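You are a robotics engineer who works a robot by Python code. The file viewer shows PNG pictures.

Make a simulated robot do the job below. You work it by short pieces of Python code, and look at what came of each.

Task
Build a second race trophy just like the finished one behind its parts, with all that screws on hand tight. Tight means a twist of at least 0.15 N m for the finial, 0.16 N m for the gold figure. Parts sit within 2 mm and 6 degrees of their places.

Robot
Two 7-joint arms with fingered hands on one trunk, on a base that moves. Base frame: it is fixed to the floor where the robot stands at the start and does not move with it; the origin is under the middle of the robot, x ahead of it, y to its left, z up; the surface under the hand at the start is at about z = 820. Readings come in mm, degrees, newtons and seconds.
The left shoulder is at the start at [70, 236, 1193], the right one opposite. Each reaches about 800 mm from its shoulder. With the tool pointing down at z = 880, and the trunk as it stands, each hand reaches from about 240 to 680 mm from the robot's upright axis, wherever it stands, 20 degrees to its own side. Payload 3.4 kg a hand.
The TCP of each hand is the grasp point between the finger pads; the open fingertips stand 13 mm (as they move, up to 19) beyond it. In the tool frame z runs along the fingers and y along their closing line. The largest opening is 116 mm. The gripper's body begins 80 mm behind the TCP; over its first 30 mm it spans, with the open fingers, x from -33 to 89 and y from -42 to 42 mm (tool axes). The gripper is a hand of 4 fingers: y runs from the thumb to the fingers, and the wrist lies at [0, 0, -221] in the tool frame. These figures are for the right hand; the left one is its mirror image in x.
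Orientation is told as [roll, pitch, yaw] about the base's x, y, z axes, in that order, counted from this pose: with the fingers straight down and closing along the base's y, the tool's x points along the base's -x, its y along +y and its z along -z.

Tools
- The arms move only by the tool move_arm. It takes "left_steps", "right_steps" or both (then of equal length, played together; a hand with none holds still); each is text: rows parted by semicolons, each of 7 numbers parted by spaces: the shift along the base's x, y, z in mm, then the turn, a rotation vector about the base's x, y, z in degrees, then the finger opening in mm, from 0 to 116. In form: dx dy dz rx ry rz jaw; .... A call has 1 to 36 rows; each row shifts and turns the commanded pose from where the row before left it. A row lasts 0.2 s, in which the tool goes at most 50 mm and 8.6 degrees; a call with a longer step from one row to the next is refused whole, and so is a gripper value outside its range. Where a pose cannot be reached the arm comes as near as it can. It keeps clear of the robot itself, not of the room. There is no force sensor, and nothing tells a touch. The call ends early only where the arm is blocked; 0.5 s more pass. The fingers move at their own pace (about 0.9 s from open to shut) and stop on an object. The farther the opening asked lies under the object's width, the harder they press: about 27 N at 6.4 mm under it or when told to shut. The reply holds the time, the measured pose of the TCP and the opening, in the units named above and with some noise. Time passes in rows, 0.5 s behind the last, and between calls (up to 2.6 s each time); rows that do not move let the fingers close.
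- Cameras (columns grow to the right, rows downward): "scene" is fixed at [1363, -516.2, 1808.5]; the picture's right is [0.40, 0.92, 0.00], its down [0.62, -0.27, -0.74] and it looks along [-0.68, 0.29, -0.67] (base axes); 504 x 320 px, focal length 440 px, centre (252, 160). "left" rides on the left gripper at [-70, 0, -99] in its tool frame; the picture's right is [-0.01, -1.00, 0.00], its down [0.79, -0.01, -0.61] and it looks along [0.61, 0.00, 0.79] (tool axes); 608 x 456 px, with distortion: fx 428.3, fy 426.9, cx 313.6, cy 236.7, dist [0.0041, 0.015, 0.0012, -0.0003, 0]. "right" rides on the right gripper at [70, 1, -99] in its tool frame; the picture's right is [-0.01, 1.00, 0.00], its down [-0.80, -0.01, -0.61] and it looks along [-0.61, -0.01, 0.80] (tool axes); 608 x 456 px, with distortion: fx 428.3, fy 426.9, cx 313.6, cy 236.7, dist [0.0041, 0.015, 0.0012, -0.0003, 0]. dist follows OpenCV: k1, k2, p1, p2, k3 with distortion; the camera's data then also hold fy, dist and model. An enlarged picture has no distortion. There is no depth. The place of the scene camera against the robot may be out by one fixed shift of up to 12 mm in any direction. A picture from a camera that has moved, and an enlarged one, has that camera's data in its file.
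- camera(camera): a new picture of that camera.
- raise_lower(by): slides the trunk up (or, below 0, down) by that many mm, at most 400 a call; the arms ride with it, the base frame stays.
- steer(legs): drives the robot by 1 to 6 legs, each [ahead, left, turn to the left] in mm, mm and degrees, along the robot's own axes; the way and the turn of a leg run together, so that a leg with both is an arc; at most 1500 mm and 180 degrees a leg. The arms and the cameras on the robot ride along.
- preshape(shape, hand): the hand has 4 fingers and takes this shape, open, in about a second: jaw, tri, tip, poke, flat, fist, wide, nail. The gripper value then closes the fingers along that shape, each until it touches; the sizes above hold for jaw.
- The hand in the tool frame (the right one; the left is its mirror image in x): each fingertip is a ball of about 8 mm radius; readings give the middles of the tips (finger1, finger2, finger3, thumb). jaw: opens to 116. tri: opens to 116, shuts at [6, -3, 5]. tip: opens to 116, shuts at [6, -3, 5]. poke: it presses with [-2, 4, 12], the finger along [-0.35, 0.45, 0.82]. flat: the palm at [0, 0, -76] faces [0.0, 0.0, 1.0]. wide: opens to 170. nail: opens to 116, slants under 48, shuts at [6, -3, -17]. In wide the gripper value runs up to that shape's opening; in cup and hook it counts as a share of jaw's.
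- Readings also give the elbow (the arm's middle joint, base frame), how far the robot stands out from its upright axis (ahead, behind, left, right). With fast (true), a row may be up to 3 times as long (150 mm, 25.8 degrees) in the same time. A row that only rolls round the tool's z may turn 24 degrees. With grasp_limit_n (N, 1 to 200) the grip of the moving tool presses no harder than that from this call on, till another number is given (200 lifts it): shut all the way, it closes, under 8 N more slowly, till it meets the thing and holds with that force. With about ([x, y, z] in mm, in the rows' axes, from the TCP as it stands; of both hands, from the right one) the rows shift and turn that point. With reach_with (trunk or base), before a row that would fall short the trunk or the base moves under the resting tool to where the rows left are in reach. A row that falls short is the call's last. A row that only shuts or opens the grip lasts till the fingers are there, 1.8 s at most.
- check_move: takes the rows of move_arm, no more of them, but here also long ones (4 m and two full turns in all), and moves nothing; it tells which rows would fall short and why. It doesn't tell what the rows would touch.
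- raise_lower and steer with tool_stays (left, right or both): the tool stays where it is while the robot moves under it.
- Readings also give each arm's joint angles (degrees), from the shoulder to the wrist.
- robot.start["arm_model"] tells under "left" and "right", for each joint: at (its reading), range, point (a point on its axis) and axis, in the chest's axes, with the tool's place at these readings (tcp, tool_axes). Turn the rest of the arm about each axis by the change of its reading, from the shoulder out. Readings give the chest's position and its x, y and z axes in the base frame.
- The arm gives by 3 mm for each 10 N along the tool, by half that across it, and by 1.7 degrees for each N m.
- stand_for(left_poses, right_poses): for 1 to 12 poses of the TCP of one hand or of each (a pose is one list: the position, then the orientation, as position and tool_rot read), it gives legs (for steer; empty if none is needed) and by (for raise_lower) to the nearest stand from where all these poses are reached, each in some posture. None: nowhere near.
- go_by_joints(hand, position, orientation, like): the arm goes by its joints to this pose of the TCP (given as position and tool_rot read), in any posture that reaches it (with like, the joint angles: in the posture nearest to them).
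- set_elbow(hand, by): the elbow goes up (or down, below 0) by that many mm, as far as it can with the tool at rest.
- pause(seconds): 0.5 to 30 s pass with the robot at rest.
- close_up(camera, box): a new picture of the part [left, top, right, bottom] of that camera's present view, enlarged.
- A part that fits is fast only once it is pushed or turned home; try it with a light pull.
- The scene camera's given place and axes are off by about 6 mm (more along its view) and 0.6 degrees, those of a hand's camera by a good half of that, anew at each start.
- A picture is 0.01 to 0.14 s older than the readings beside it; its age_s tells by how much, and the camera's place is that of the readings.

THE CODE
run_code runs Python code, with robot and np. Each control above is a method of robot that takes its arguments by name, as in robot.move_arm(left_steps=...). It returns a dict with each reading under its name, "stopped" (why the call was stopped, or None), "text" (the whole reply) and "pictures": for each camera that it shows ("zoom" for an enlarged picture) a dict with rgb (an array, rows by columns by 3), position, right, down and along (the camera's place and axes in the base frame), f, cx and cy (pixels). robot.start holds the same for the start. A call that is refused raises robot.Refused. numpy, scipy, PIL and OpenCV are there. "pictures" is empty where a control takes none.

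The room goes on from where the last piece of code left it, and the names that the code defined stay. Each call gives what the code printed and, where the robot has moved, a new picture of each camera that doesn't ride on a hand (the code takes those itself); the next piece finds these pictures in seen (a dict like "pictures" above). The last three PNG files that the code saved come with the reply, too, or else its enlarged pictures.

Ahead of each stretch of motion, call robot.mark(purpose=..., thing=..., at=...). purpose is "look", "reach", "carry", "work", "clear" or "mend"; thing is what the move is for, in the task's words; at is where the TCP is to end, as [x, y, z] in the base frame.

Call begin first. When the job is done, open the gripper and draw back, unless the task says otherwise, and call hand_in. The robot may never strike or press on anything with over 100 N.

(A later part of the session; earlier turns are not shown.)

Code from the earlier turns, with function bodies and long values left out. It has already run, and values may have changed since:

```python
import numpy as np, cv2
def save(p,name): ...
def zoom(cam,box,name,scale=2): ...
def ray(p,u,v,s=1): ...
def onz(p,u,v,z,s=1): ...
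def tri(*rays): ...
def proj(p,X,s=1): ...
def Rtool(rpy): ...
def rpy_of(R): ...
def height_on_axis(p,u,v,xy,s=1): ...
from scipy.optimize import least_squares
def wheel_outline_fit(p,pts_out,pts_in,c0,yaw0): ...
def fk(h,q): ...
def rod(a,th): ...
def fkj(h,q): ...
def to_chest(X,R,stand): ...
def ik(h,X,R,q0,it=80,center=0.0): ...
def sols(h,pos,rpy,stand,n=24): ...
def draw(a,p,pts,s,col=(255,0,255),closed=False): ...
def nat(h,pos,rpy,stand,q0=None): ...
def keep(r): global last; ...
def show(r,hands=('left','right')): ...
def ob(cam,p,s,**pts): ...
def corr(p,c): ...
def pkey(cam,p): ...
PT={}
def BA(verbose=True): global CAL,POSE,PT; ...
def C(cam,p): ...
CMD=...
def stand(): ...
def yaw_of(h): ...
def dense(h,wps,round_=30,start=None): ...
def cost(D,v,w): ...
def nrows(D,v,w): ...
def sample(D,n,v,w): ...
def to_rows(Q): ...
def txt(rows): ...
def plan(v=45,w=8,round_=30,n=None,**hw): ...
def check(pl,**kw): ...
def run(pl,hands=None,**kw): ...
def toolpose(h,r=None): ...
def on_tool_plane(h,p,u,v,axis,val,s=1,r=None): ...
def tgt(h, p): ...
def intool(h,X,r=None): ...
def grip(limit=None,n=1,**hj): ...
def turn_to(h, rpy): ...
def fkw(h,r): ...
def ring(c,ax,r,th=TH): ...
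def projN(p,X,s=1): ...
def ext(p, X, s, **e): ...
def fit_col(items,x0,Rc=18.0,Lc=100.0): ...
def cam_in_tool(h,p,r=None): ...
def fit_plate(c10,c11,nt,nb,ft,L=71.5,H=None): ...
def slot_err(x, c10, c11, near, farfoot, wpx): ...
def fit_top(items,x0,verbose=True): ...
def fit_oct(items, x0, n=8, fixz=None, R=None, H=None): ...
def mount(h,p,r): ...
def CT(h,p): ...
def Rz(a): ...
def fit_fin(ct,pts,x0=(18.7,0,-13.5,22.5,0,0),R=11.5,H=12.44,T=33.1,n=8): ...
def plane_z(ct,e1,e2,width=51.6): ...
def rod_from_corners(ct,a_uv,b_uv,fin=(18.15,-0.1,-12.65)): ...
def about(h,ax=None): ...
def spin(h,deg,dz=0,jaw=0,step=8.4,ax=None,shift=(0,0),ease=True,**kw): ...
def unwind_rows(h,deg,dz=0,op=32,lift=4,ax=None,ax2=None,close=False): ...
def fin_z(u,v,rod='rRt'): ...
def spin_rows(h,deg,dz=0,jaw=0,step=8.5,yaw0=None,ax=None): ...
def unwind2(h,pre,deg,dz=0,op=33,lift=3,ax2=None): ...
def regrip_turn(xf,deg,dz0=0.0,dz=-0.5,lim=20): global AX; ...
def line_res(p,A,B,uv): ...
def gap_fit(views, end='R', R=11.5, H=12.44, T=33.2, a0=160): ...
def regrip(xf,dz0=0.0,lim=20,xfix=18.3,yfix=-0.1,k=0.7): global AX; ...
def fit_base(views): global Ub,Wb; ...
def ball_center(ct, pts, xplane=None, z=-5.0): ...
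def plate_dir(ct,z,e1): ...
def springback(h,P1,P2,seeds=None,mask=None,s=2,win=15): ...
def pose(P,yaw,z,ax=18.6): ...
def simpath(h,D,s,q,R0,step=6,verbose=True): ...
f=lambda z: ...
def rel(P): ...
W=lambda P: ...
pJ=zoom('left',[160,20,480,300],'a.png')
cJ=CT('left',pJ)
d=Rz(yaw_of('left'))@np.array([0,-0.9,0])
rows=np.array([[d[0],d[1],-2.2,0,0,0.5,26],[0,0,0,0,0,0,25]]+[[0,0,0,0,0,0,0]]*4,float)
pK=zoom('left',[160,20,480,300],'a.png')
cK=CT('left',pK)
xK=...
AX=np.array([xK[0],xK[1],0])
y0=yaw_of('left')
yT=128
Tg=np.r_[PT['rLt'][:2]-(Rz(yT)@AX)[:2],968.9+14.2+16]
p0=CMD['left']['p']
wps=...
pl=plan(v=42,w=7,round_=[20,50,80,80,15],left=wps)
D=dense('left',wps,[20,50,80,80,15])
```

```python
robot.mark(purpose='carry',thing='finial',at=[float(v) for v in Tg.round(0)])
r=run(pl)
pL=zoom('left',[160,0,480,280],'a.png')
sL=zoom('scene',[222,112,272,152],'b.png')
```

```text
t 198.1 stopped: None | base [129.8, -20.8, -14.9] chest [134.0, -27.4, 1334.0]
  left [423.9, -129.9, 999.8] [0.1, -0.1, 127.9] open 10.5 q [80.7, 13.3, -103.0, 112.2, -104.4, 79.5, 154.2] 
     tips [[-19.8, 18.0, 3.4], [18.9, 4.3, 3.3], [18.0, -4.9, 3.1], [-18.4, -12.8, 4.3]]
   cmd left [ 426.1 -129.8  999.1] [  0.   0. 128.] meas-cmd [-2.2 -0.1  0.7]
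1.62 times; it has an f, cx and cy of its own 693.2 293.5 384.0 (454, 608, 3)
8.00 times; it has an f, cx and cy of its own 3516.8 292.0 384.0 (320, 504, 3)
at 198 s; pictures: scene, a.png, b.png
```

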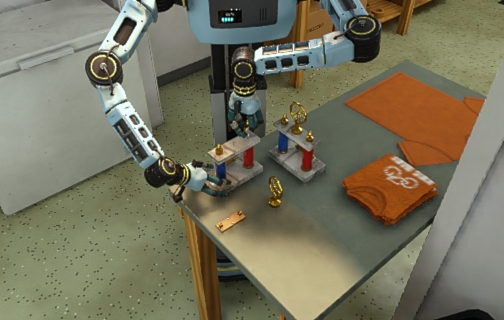

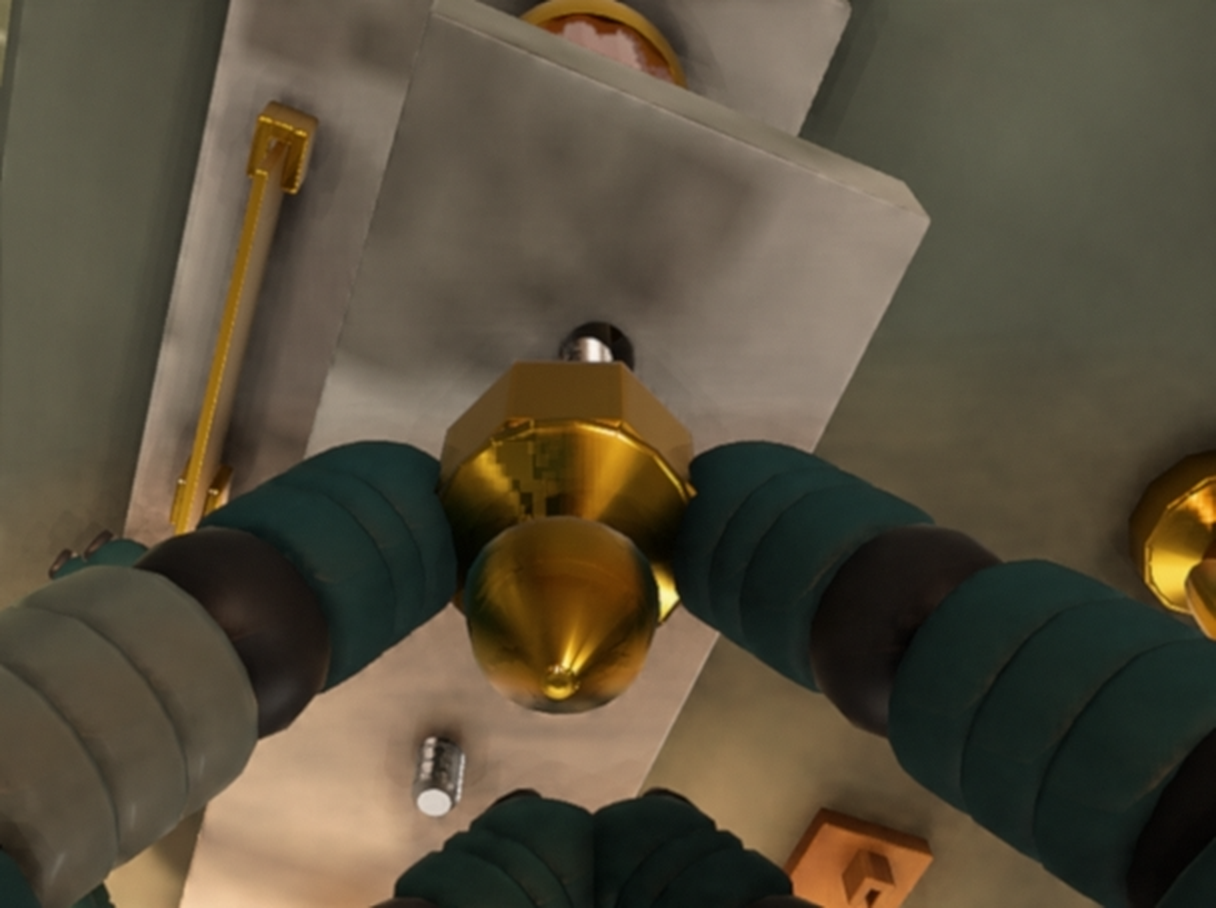

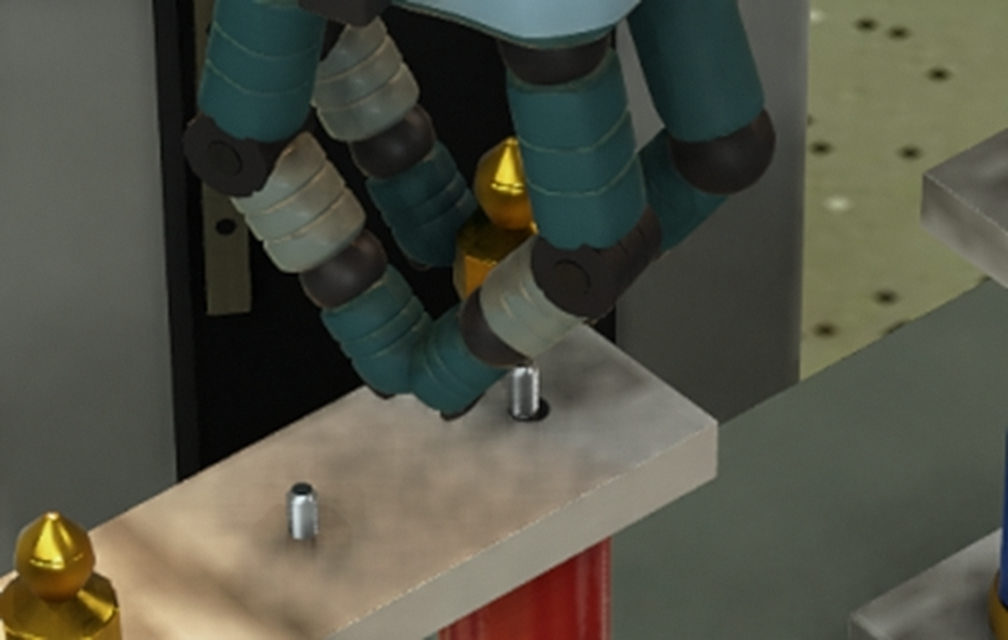

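```python
cL=CT('left',pL)
xL=fit_fin(cL,[(515,362,0),(622,363,0),(507,420,1),(623,421,1),(438,493,1),(696,495,1),(560,682,'tip')],x0=(19,2,-14,22.5,0,0))
def plate_from(ct,cLF,cLB,stud=None,z0=-43):
    # plate frame: u toward back, w toward the left end; fit x,y,z,angle
    M=[(np.array([-25.8,79.8,0]),cLF),(np.array([25.8,79.8,0]),cLB)]
    if stud is not None: M.append((np.array([-0.06,0.1,10.0]),stud))
    def res(x):
        out=[]
        for P,uv in M:
            if uv is None: continue
            X=Rz(x[3])@P+x[:3]; out+=list((proj(ct,X,2)-uv)/2/ct['f']*np.linalg.norm(X-ct['position']))
        return out
    r=least_squares(res,[-30,0,z0,17-yaw_of('left')]); x=r.x; print('plate',x.round(2),'rms',np.sqrt(np.mean(r.fun**2)).round(3))
    return x, Rz(x[3])@np.array([-0.95,53.8,12.2])+x[:3]
xp,rodh=plate_from(cL,(433,12),(931,221),(434,802)); print('rod tip in hand',rodh.round(2))
print('rod base px',proj(cL,rodh-[0,0,12.2],2),'hole px',proj(cL,Rz(xp[3])@np.array([0.1,55,0])+xp[:3],2))
pL2=zoom('left',[270,70,370,145],'a.png')
print('rod base px zoom',proj(CT('left',pL2),rodh-[0,0,12.2],2))
```

```text
finial bottom xyz, corner, tilt x,y [ 18.12   2.1  -15.44  22.57  -1.    -0.21] rms 0.115
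plate [ -32.42   18.85  -41.95 -110.91] rms 0.053
rod tip in hand [ 18.18   0.53 -29.75]
rod base px [585.29 366.6 ] hole px [598.72 359.68]
6.04 times; it has an f, cx and cy of its own 2585.1 265.3 1009.8 (454, 608, 3)
rod base px zoom [524.23 522.7 ]
at 198 s; pictures: a.png
```

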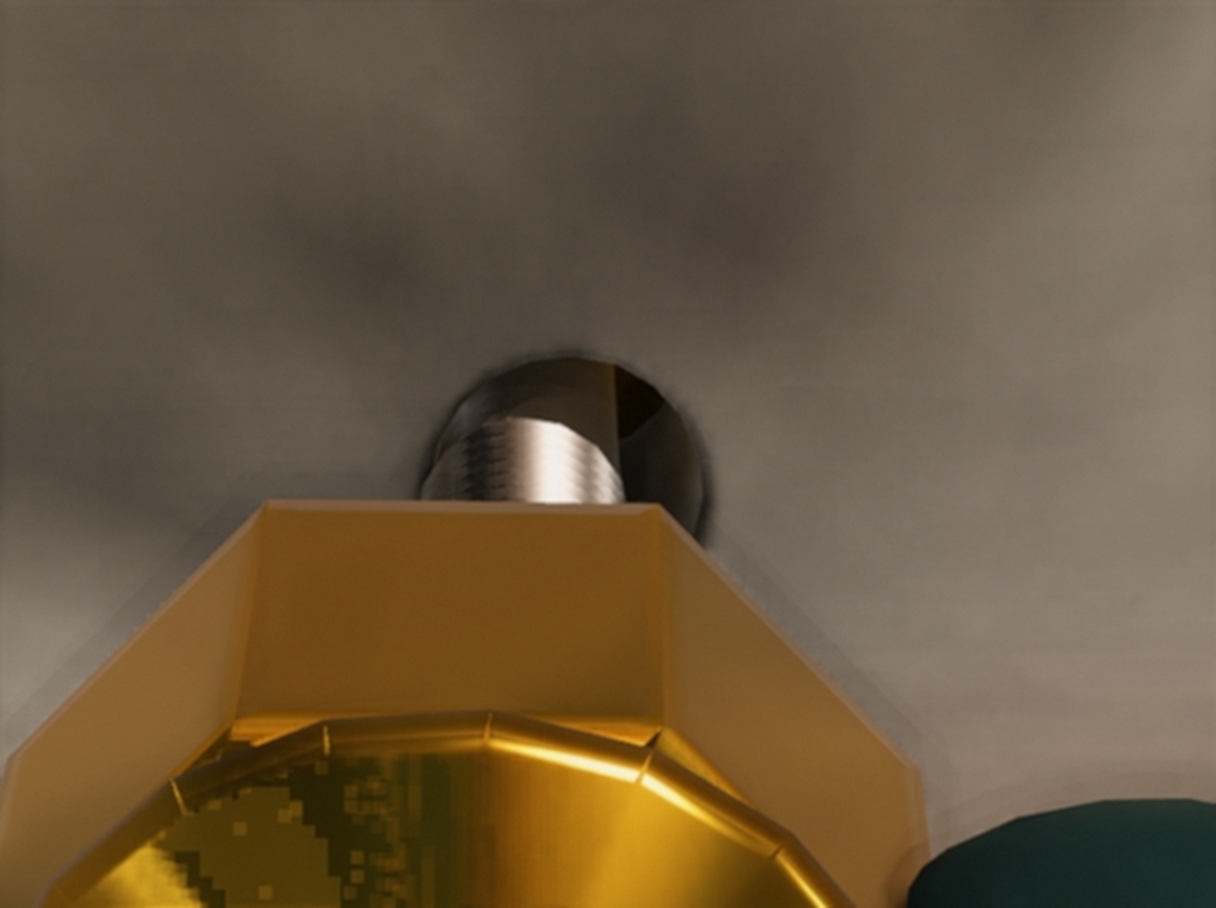

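```python
d=Rz(yaw_of('left'))@np.array([0.06,-1.7,0])
robot.mark(purpose='carry',thing='finial',at=[427,-129,977])
r=run({'left':np.array([[d[0]*0.6,d[1]*0.6,-6.5,0,0,0,0],[d[0]*0.4,d[1]*0.4,-6,0,0,0,0]])})
pM=zoom('left',[160,0,480,280],'a.png')
```

```text
t 200.0 stopped: None | base [129.8, -20.8, -14.9] chest [134.0, -27.7, 1334.0]
  left [425.6, -129.1, 989.2] [0.0, -0.1, 127.9] open 10.5 q [79.7, 13.5, -104.2, 111.3, -105.7, 78.5, 153.6] 
     tips [[-19.8, 18.0, 3.4], [18.9, 4.3, 3.3], [18.0, -4.9, 3.1], [-18.4, -12.8, 4.3]]
   cmd left [ 427.4 -128.7  986.6] [  0.   0. 128.] meas-cmd [-1.8 -0.4  2.6]
1.62 times; it has an f, cx and cy of its own 693.2 293.5 384.0 (454, 608, 3)
at 200 s; pictures: scene, a.png
```

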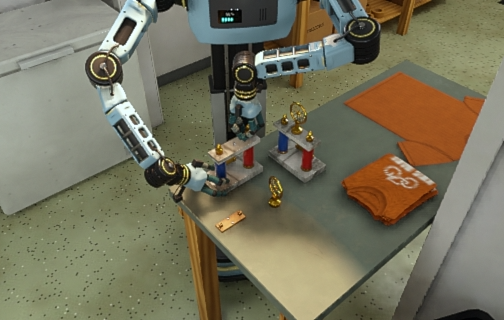

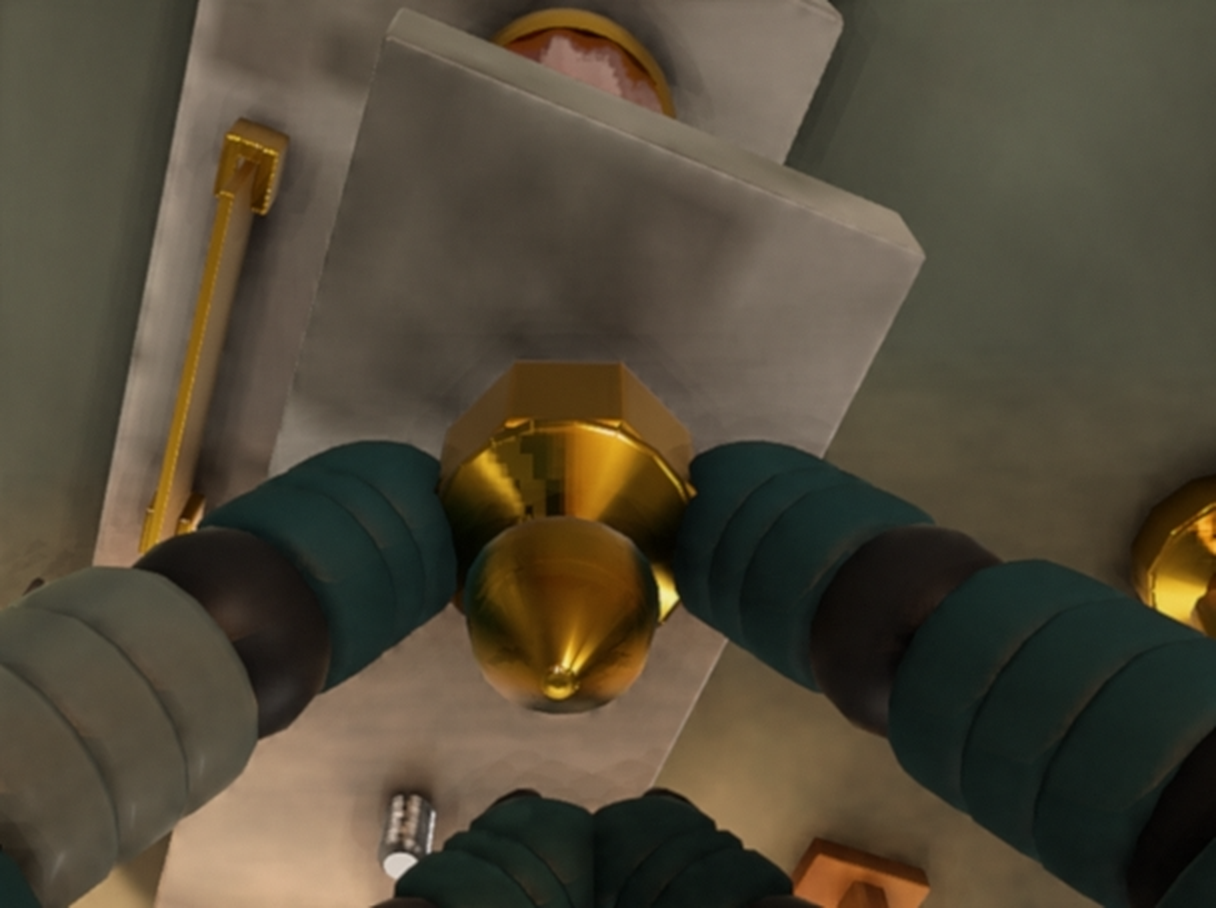

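```python
cM=CT('left',pM)
xp,rodh=plate_from(cM,(386,36),(925,257),(400,865),z0=-30); print('rod tip in hand',rodh.round(2),'finial',xL[:3].round(2))
```

```text
plate [ -32.45   21.79  -30.36 -110.88] rms 0.059
rod tip in hand [ 18.15   3.5  -18.16] finial [ 18.12   2.1  -15.44]
at 200 s; pictures: none, as the robot has not moved
```

```python
d=Rz(yaw_of('left'))@np.array([0.0,1.4,0])
r=run({'left':np.array([[d[0],d[1],-2.0,0,0,0,0]])})
pM=zoom('left',[160,0,480,280],'a.png')
```

```text
t 201.8 stopped: None | base [129.8, -20.8, -14.9] chest [133.9, -27.8, 1334.0]
  left [424.4, -132.0, 986.4] [0.0, -0.1, 128.0] open 10.5 q [79.4, 13.0, -104.4, 110.9, -106.0, 78.4, 153.8] 
     tips [[-19.8, 18.0, 3.4], [18.9, 4.3, 3.3], [18.0, -4.9, 3.1], [-18.4, -12.8, 4.3]]
   cmd left [ 426.3 -129.5  984.6] [  0.   0. 128.] meas-cmd [-1.9 -2.5  1.8]
1.62 times; it has an f, cx and cy of its own 693.2 293.5 384.0 (454, 608, 3)
at 202 s; pictures: scene, a.png
```

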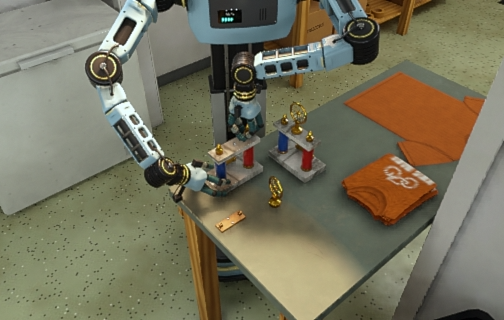

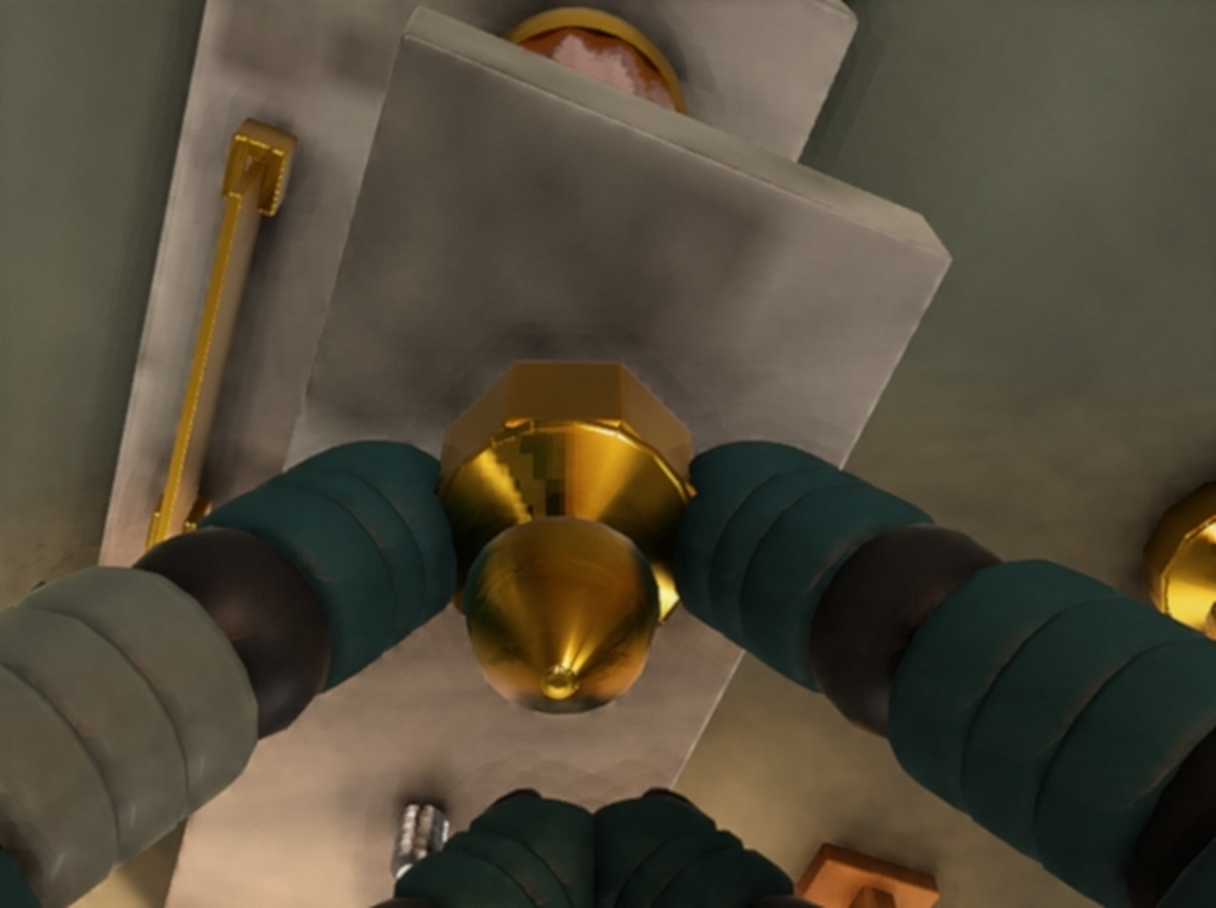

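```python
cM=CT('left',pM)
xp,rodh=plate_from(cM,(404,33),(951,260),None,z0=-30); print('rod tip in hand',rodh.round(2),'finial',xL[:3].round(2))
print(proj(cM,Rz(xp[3])@np.array([0,0,0.])+xp[:3],2))
```

```text
plate [ -31.9    20.    -28.02 -110.91] rms 0.0
rod tip in hand [ 18.7    1.69 -15.82] finial [ 18.12   2.1  -15.44]
[421.91 819.54]
at 202 s; pictures: none, as the robot has not moved
```

```python
d=Rz(yaw_of('left'))@np.array([0.4,-0.25,0])
r=run({'left':np.array([[d[0],d[1],-2.5,0,0,0,0],[0,0,-3,0,0,0,0],[0,0,-3,0,0,0,0]])})
pN=zoom('left',[160,0,480,280],'a.png')
```

```text
t 203.0 stopped: None | base [129.8, -20.8, -14.9] chest [133.9, -27.7, 1334.0]
  left [424.6, -130.1, 977.1] [0.0, -0.2, 127.9] open 10.5 q [78.7, 13.0, -105.1, 110.5, -106.9, 77.7, 153.7] 
     tips [[-19.8, 18.0, 3.4], [18.9, 4.3, 3.3], [18.0, -4.9, 3.1], [-18.4, -12.8, 4.3]]
   cmd left [ 426.2 -129.1  976.1] [  0.   0. 128.] meas-cmd [-1.6 -1.   1. ]
1.62 times; it has an f, cx and cy of its own 693.2 293.5 384.0 (454, 608, 3)
at 203 s; pictures: scene, a.png
```

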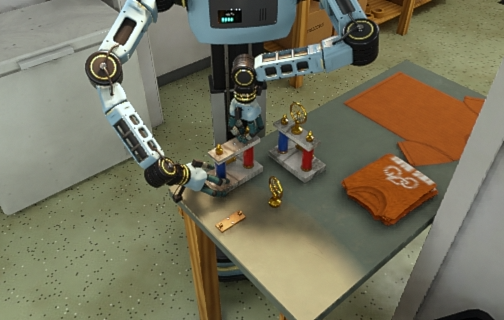

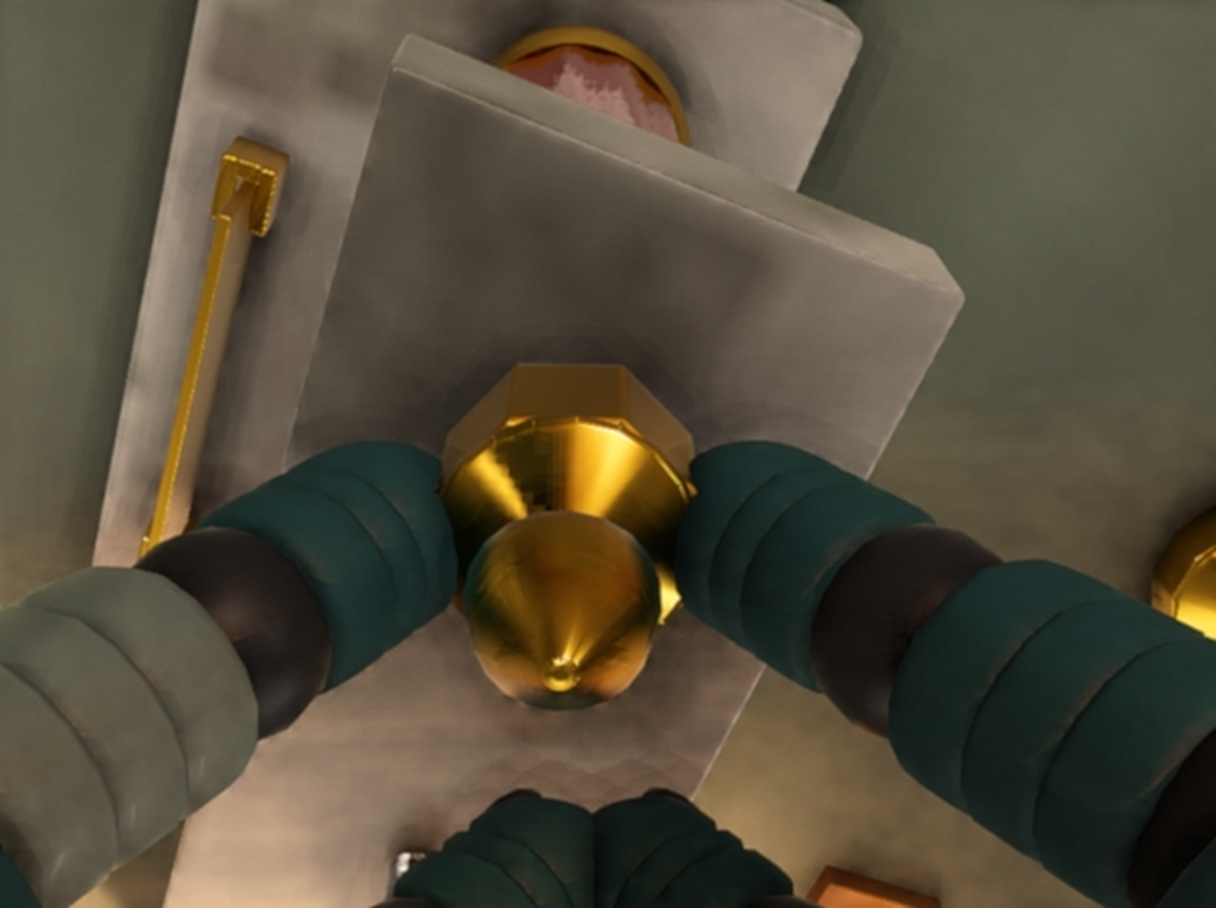

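```python
cN=CT('left',pN)
xN=fit_fin(cN,[(518,364,0),(624,365,0),(509,417,1),(625,419,1),(440,490,1),(696,494,1),(561,673,'tip')],x0=(19,2,-14,22.5,0,0))
xp,rodh=plate_from(cN,(392,66),(965,298),None,z0=-20); print('rod tip in hand',rodh.round(2),'gap',xN[2]-xp[2])
```

```text
finial bottom xyz, corner, tilt x,y [ 17.62   2.   -16.04  22.14  -1.1    1.3 ] rms 0.124
plate [ -33.04   20.03  -20.57 -110.72] rms 0.0
rod tip in hand [17.62  1.88 -8.37] gap 4.5304209626001075
at 203 s; pictures: none, as the robot has not moved
```

```python
AX=np.array([18.2,2.0,0])
robot.mark(purpose='work',thing='finial',at=[431,-113,974])
r=spin('left',-300,dz=-2.0,jaw=0)
pO=zoom('left',[160,0,480,280],'a.png')
```

```text
t 210.9 stopped: None | base [129.8, -20.8, -14.9] chest [135.2, -25.9, 1331.1]
  left [430.4, -111.2, 974.6] [-0.1, -0.2, -172.2] open 10.5 q [98.7, 8.2, -121.8, 113.4, -94.1, 58.7, -143.4] 
     tips [[-18.4, 16.7, 4.3], [18.9, 4.3, 3.3], [18.0, -4.9, 3.1], [-18.4, -12.8, 4.3]]
   cmd [ 431.2 -111.4  974.1] [   0.    0. -172.] meas-cmd [-0.8  0.2  0.5]
1.62 times; it has an f, cx and cy of its own 693.2 293.5 384.0 (454, 608, 3)
at 211 s; pictures: scene, a.png
```

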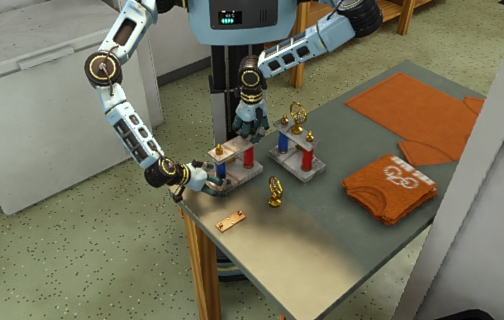

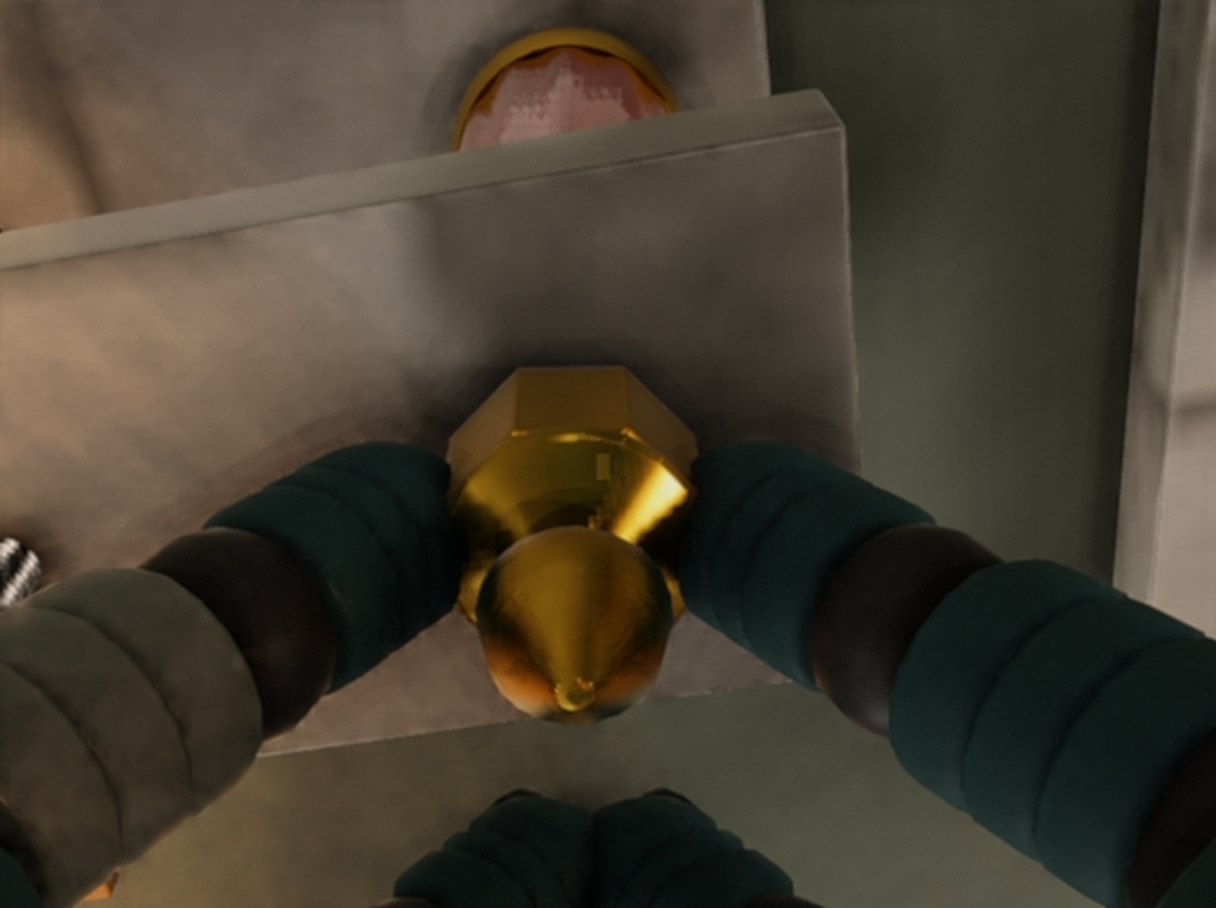

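```python
cO=CT('left',pO)
xO=fit_fin(cO,[(519,367,0),(626,366,0),(513,431,1),(627,429,1),(449,440,0),(696,436,0),(574,696,'tip')],x0=(19,2,-14,22.5,0,0))
zp=plane_z(cO,[(843,128),(2,268)],[(260,754),(790,684)]); print('plate z',zp,'gap',xO[2]-zp)
sO=zoom('scene',[222,112,272,152],'b.png')
```

```text
finial bottom xyz, corner, tilt x,y [ 18.74   1.71 -12.57  23.4   -0.06  -0.29] rms 0.078
plate z -16.589418306094892 gap 4.017921468552954
8.00 times; it has an f, cx and cy of its own 3516.8 292.0 384.0 (320, 504, 3)
at 211 s; pictures: b.png
```

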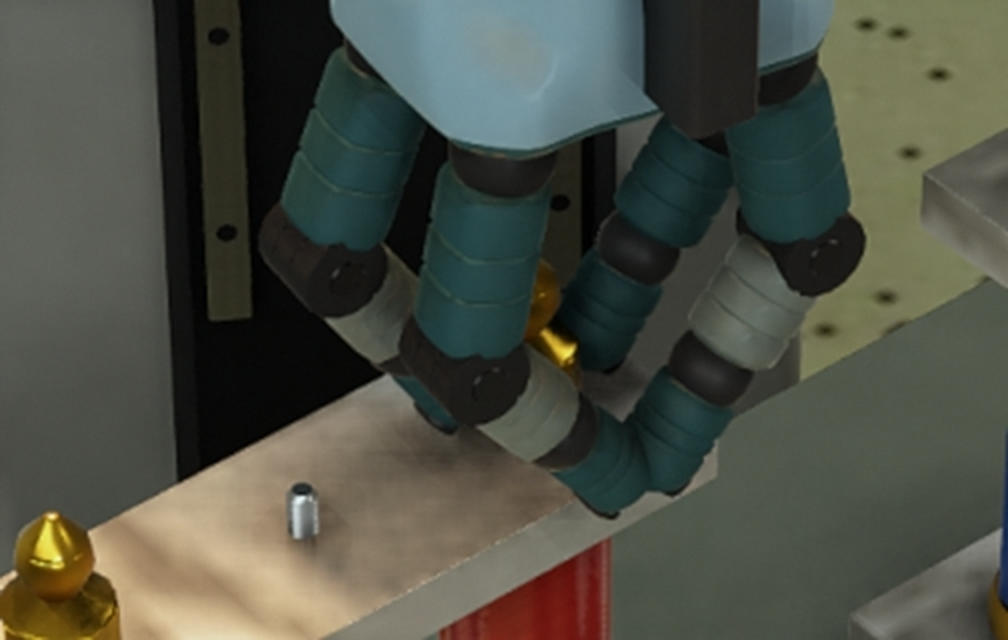

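```python
AX=np.array([18.6,1.8,0])
pl=unwind2('left',-20,315,dz=0.8,op=32,lift=3,ax2=np.array([18.9,0,0]))
check(pl)
robot.mark(purpose='work',thing='finial',at=[424,-132,975])
r=run(pl); AX=np.array([18.9,0,0])
pP=zoom('left',[160,0,480,280],'a.png')
```

```text
{'left': 21} every row is in reach
left fingertips at the last pose, as now bent (base frame): [[397.0, -125.0, 971.0], [428.0, -150.0, 972.0], [437.0, -145.0, 972.0], [423.0, -109.0, 971.0]]
t 216.5 stopped: None | base [129.8, -20.8, -14.9] chest [134.7, -27.3, 1334.7]
  left [421.2, -132.8, 974.6] [0.1, -0.4, 122.9] open 29.8 q [81.6, 11.2, -108.2, 109.7, -104.8, 74.5, 149.7] 
     tips [[-18.8, 22.4, 3.5], [19.8, 21.5, 4.8], [18.6, -21.8, 5.7], [-19.5, -22.7, 3.5]]
   cmd left [ 423.3 -131.7  974.9] [  0.   0. 123.] meas-cmd [-2.1 -1.1 -0.3]
1.62 times; it has an f, cx and cy of its own 693.2 293.5 384.0 (454, 608, 3)
at 217 s; pictures: scene, a.png
```

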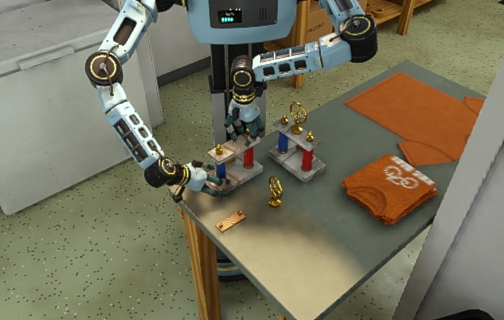

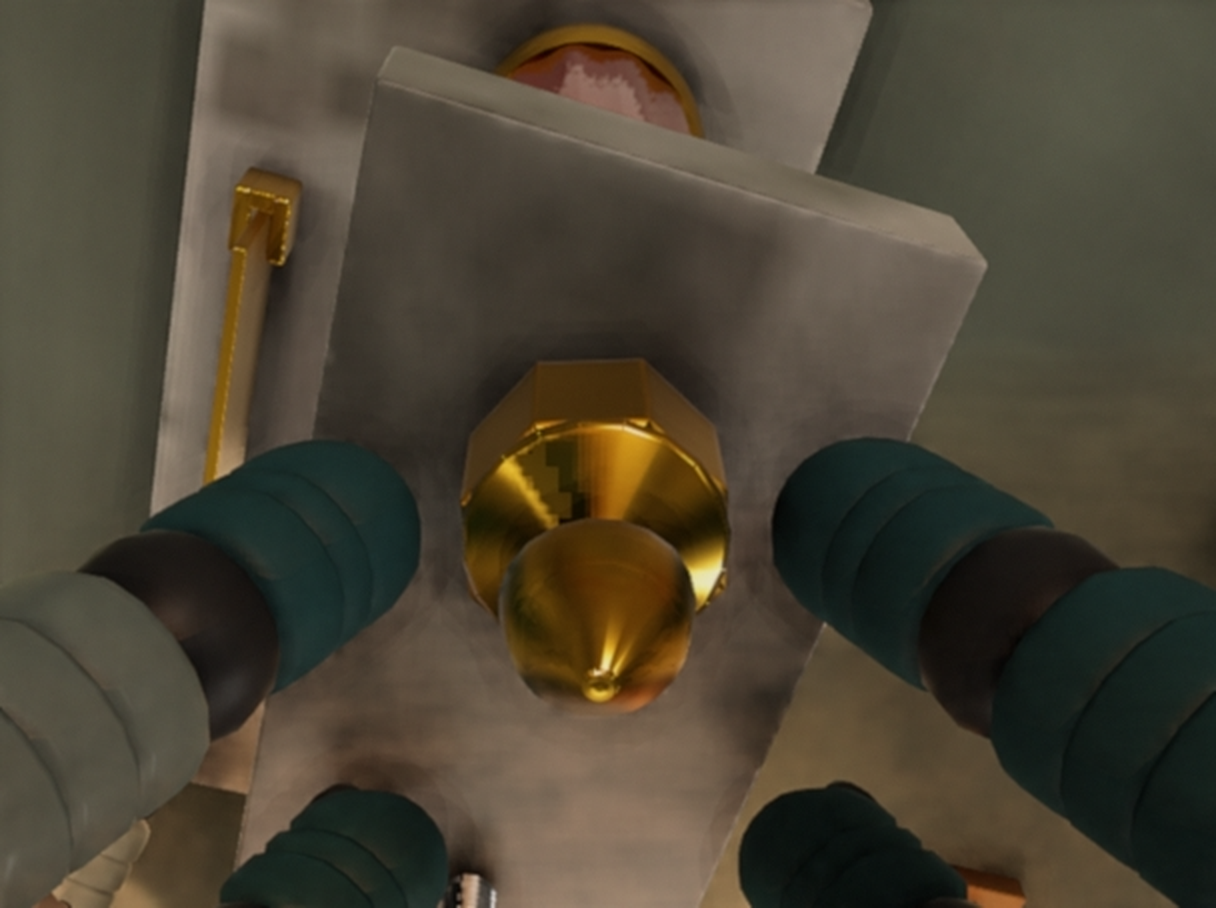

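```python
cP=CT('left',pP)
xP=fit_fin(cP,[(538,361,0),(644,358,0),(534,423,1),(648,418,1),(461,503,1),(727,496,1),(724,588,1),(600,684,'tip')],x0=(19,0,-14,22.5,0,0))
xp,rodh=plate_from(cP,(377,79),(987,265),None,z0=-18); print('rod in hand',rodh.round(2),'gap',xP[2]-xp[2])
regrip(xP,dz0=float(np.clip(xP[2]+13.8,-1.5,1.5)),lim=20); AX=np.array([18.9,0,0])
r=spin('left',-300,dz=-0.85,jaw=0)
pO=zoom('left',[160,0,480,280],'a.png')
```

```text
finial bottom xyz, corner, tilt x,y [ 18.96  -0.03 -13.4   24.28   0.03  -0.13] rms 0.143
plate [ -33.44   13.81  -17.45 -105.89] rms 0.0
rod in hand [18.57 -0.   -5.25] gap 4.0490178011492315
t 218.4 stopped: None | base [129.8, -20.8, -14.9] chest [135.1, -27.1, 1334.7]
  left [422.2, -131.9, 975.8] [-0.1, -0.2, 124.8] open 11.9 q [81.6, 11.3, -108.0, 110.1, -105.0, 74.8, 151.8] 
     tips [[-19.2, 16.4, 3.9], [19.0, 5.6, 3.5], [19.2, -4.9, 6.0], [-19.0, -16.0, 4.3]]
   cmd left [ 423.5 -131.   975.3] [  0.    0.  124.8] meas-cmd [-1.3 -0.9  0.5]
t 226.2 stopped: None | base [129.8, -20.8, -14.9] chest [136.6, -27.5, 1340.1]
  left [430.3, -114.7, 974.1] [0.0, -0.2, -175.3] open 12.4 q [97.8, 7.3, -122.9, 112.3, -95.2, 57.4, -146.1] 
     tips [[-20.0, 15.1, 4.5], [19.3, 5.6, 3.9], [19.0, -5.4, 4.7], [-19.0, -16.0, 4.3]]
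   cmd [ 431.6 -113.9  974.4] [   0.     0.  -175.2] meas-cmd [-1.3 -0.8 -0.3]
1.62 times; it has an f, cx and cy of its own 693.2 293.5 384.0 (454, 608, 3)
at 226 s; pictures: scene, a.png
```

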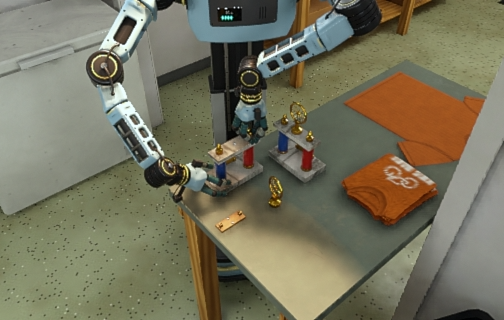

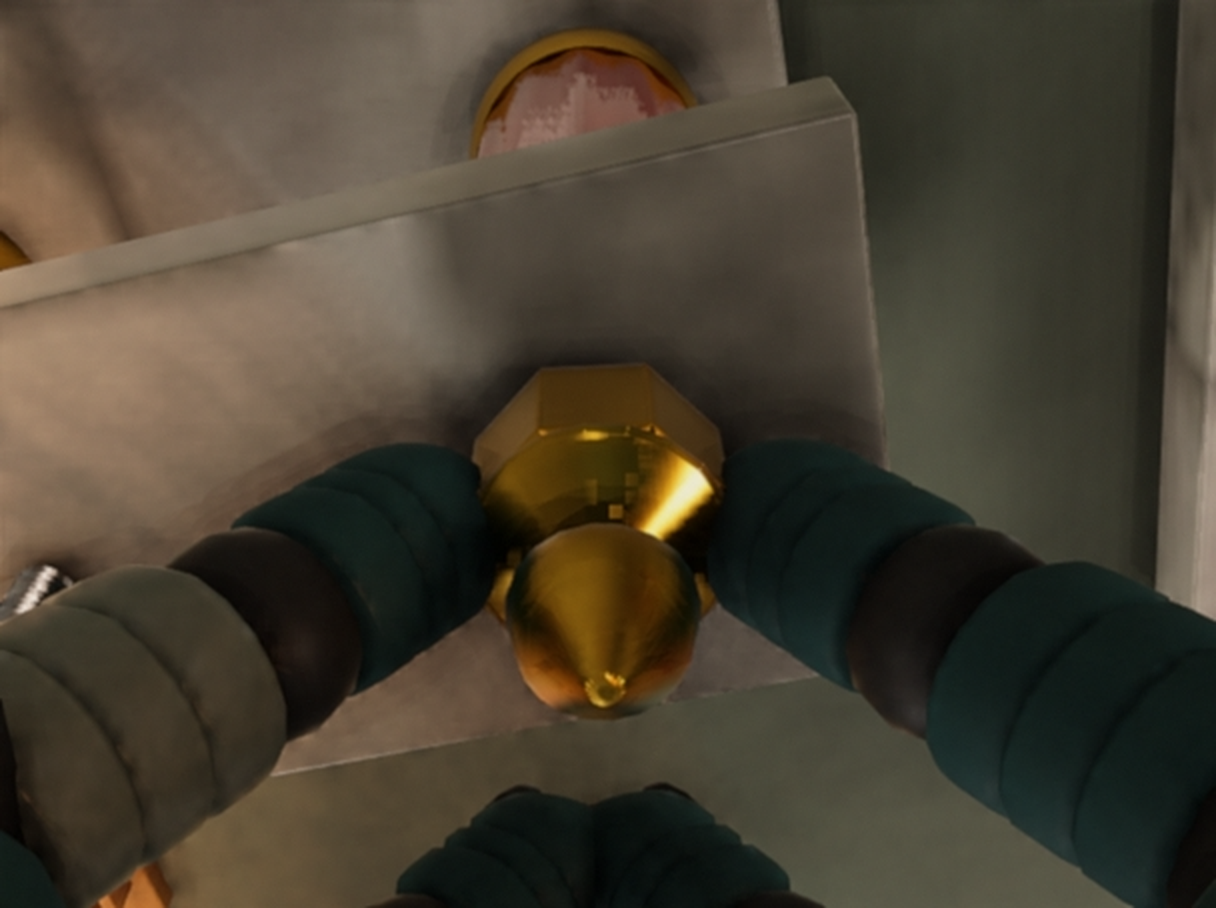

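```python
cO=CT('left',pO)
xO=fit_fin(cO,[(541,368,0),(646,364,0),(538,432,1),(651,427,1),(474,441,0),(720,434,0),(605,690,'tip')],x0=(19,0,-14,22.5,0,0))
zp=plane_z(cO,[(855,114),(2,309)],[(275,775),(810,679)]); print('plate z',zp,'gap',xO[2]-zp)
pl=unwind2('left',-18,315,dz=0.7,op=32,lift=3)
robot.mark(purpose='work',thing='finial',at=[423,-132,975])
r=run(pl)
pP=zoom('left',[160,0,480,280],'a.png')
```

```text
finial bottom xyz, corner, tilt x,y [ 18.35  -0.41 -13.58  24.71  -0.02  -0.05] rms 0.105
plate z -16.337248425015794 gap 2.754929231319416
t 231.7 stopped: None | base [129.8, -20.8, -14.9] chest [134.9, -26.1, 1338.6]
  left [420.1, -132.5, 977.3] [0.2, -0.2, 121.5] open 27.1 q [79.1, 11.8, -106.6, 109.7, -106.8, 76.3, 148.0] 
     tips [[-18.2, 22.1, 3.8], [19.0, 21.3, 4.2], [19.5, -21.4, 4.7], [-19.4, -22.0, 4.7]]
   cmd left [ 422.7 -131.5  975.1] [  0.    0.  121.8] meas-cmd [-2.6 -1.   2.2]
1.62 times; it has an f, cx and cy of its own 693.2 293.5 384.0 (454, 608, 3)
at 232 s; pictures: scene, a.png
```

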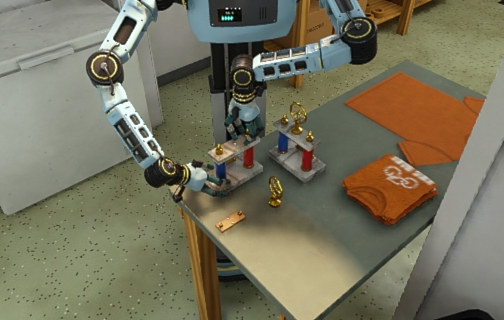

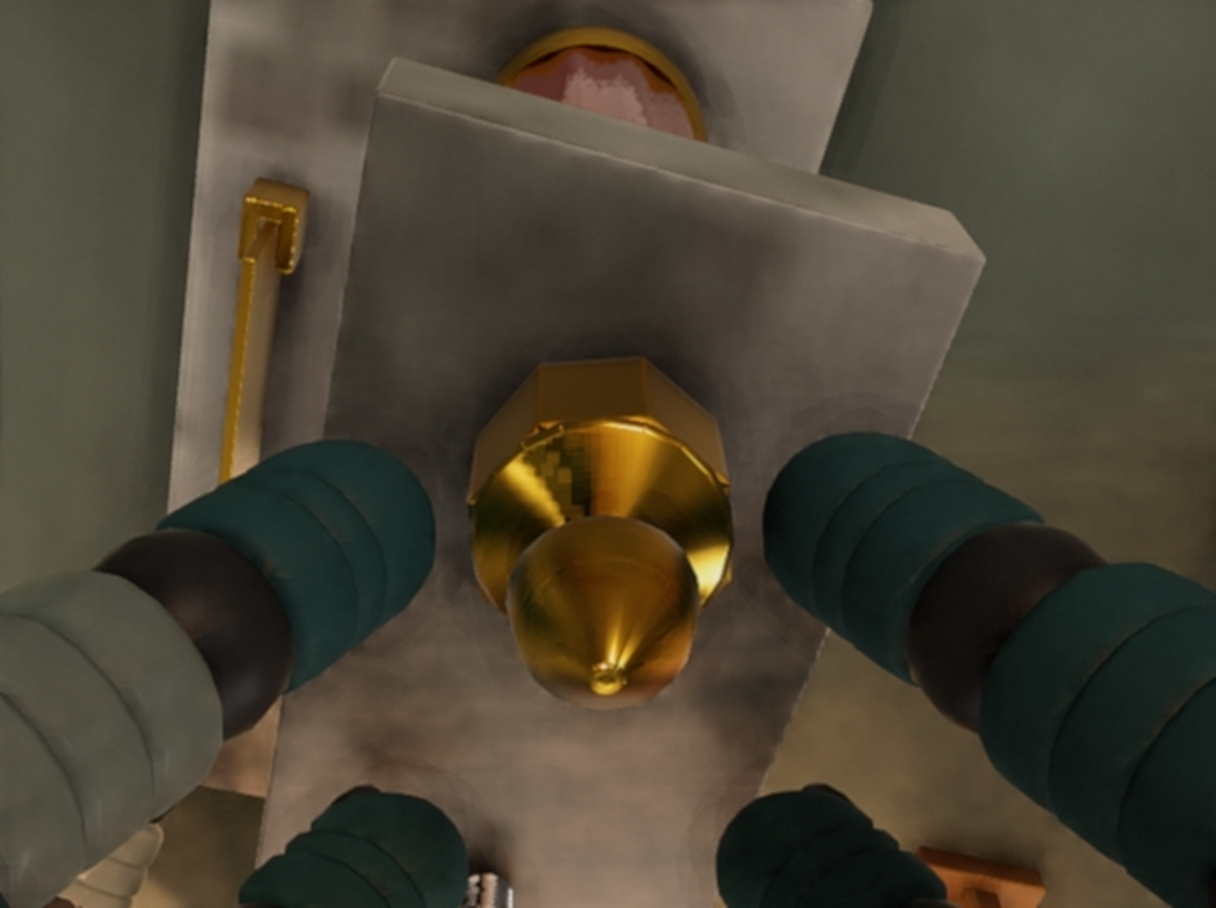

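```python
cP=CT('left',pP)
xP=fit_fin(cP,[(540,363,0),(644,356,0),(537,424,1),(648,415,1),(468,505,1),(730,488,1),(731,579,1),(608,677,'tip')],x0=(19,0,-14,22.5,0,0))
xp,rodh=plate_from(cP,(377,92),(985,262),None,z0=-18); print('rod in hand',rodh.round(2),'gap',xP[2]-xp[2])
regrip(xP,dz0=float(np.clip(xP[2]+13.9,-1.5,1.5)),lim=20); AX=np.array([18.9,0,0])
r=spin('left',-300,dz=-0.85,jaw=0)
pO=zoom('left',[160,0,480,280],'a.png')
```

```text
finial bottom xyz, corner, tilt x,y [ 18.3   -0.6  -15.21  26.7    0.11  -0.05] rms 0.134
plate [ -34.47   12.25  -18.44 -104.67] rms 0.0
rod in hand [17.82 -0.46 -6.24] gap 3.2344091923635894
t 233.9 stopped: None | base [129.8, -20.8, -14.9] chest [134.0, -27.3, 1338.2]
  left [423.2, -131.4, 975.2] [-0.1, 0.0, 125.9] open 12.7 q [78.6, 12.1, -106.5, 109.8, -107.7, 76.5, 152.5] 
     tips [[-18.3, 16.0, 4.3], [18.9, 5.1, 3.8], [19.0, -3.9, 4.9], [-18.9, -14.9, 4.0]]
   cmd left [ 424.1 -130.6  973.8] [  0.   0. 126.] meas-cmd [-0.9 -0.8  1.4]
t 241.9 stopped: None | base [129.8, -20.8, -14.9] chest [135.2, -26.8, 1344.9]
  left [429.5, -113.1, 974.3] [0.0, 0.3, -174.2] open 12.5 q [97.7, 6.5, -123.8, 112.1, -96.0, 56.8, -143.9] 
     tips [[-19.0, 14.7, 4.1], [18.9, 5.1, 3.8], [19.0, -3.9, 4.9], [-18.3, -14.7, 3.9]]
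   cmd [ 431.8 -113.3  973. ] [   0.    0. -174.] meas-cmd [-2.3  0.2  1.3]
1.62 times; it has an f, cx and cy of its own 693.2 293.5 384.0 (454, 608, 3)
at 242 s; pictures: scene, a.png
```

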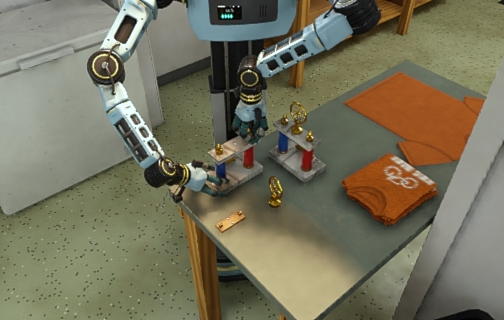

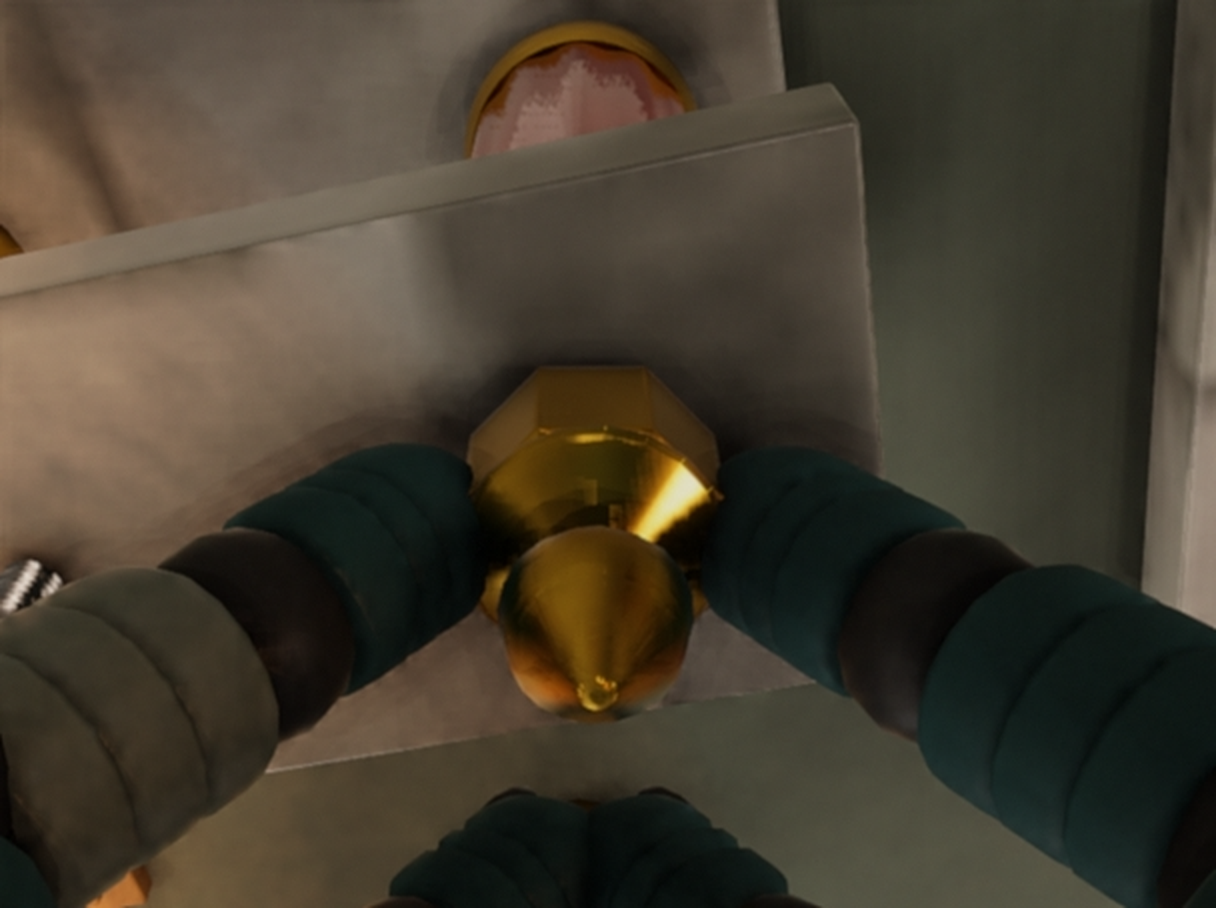

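```python
cO=CT('left',pO)
xO=fit_fin(cO,[(540,367,0),(645,367,0),(536,430,1),(651,429,1),(469,438,0),(716,437,0),(598,693,'tip')],x0=(19,0,-14,22.5,0,0))
zp=plane_z(cO,[(858,123),(2,297)],[(270,772),(812,684)]); print('plate z',zp,'gap',xO[2]-zp)
pl=unwind2('left',-18,315,dz=0.3,op=32,lift=3)
robot.mark(purpose='work',thing='finial',at=[423,-132,973])
r=run(pl)
pP=zoom('left',[160,0,480,280],'a.png')
```

```text
finial bottom xyz, corner, tilt x,y [ 18.54   0.07 -13.02  22.79   0.02  -0.09] rms 0.06
plate z -15.813150107584669 gap 2.7884876930509215
t 247.6 stopped: None | base [129.8, -20.8, -14.9] chest [133.7, -27.1, 1344.0]
  left [421.7, -130.5, 974.6] [-0.1, -0.2, 123.0] open 28.2 q [77.5, 12.1, -106.3, 109.4, -108.4, 76.8, 149.2] 
     tips [[-19.6, 22.2, 4.8], [18.7, 22.7, 5.3], [18.6, -21.5, 3.8], [-17.5, -23.6, 4.9]]
   cmd left [ 423.3 -131.2  973.3] [  0.   0. 123.] meas-cmd [-1.6  0.7  1.3]
1.62 times; it has an f, cx and cy of its own 693.2 293.5 384.0 (454, 608, 3)
at 248 s; pictures: scene, a.png
```

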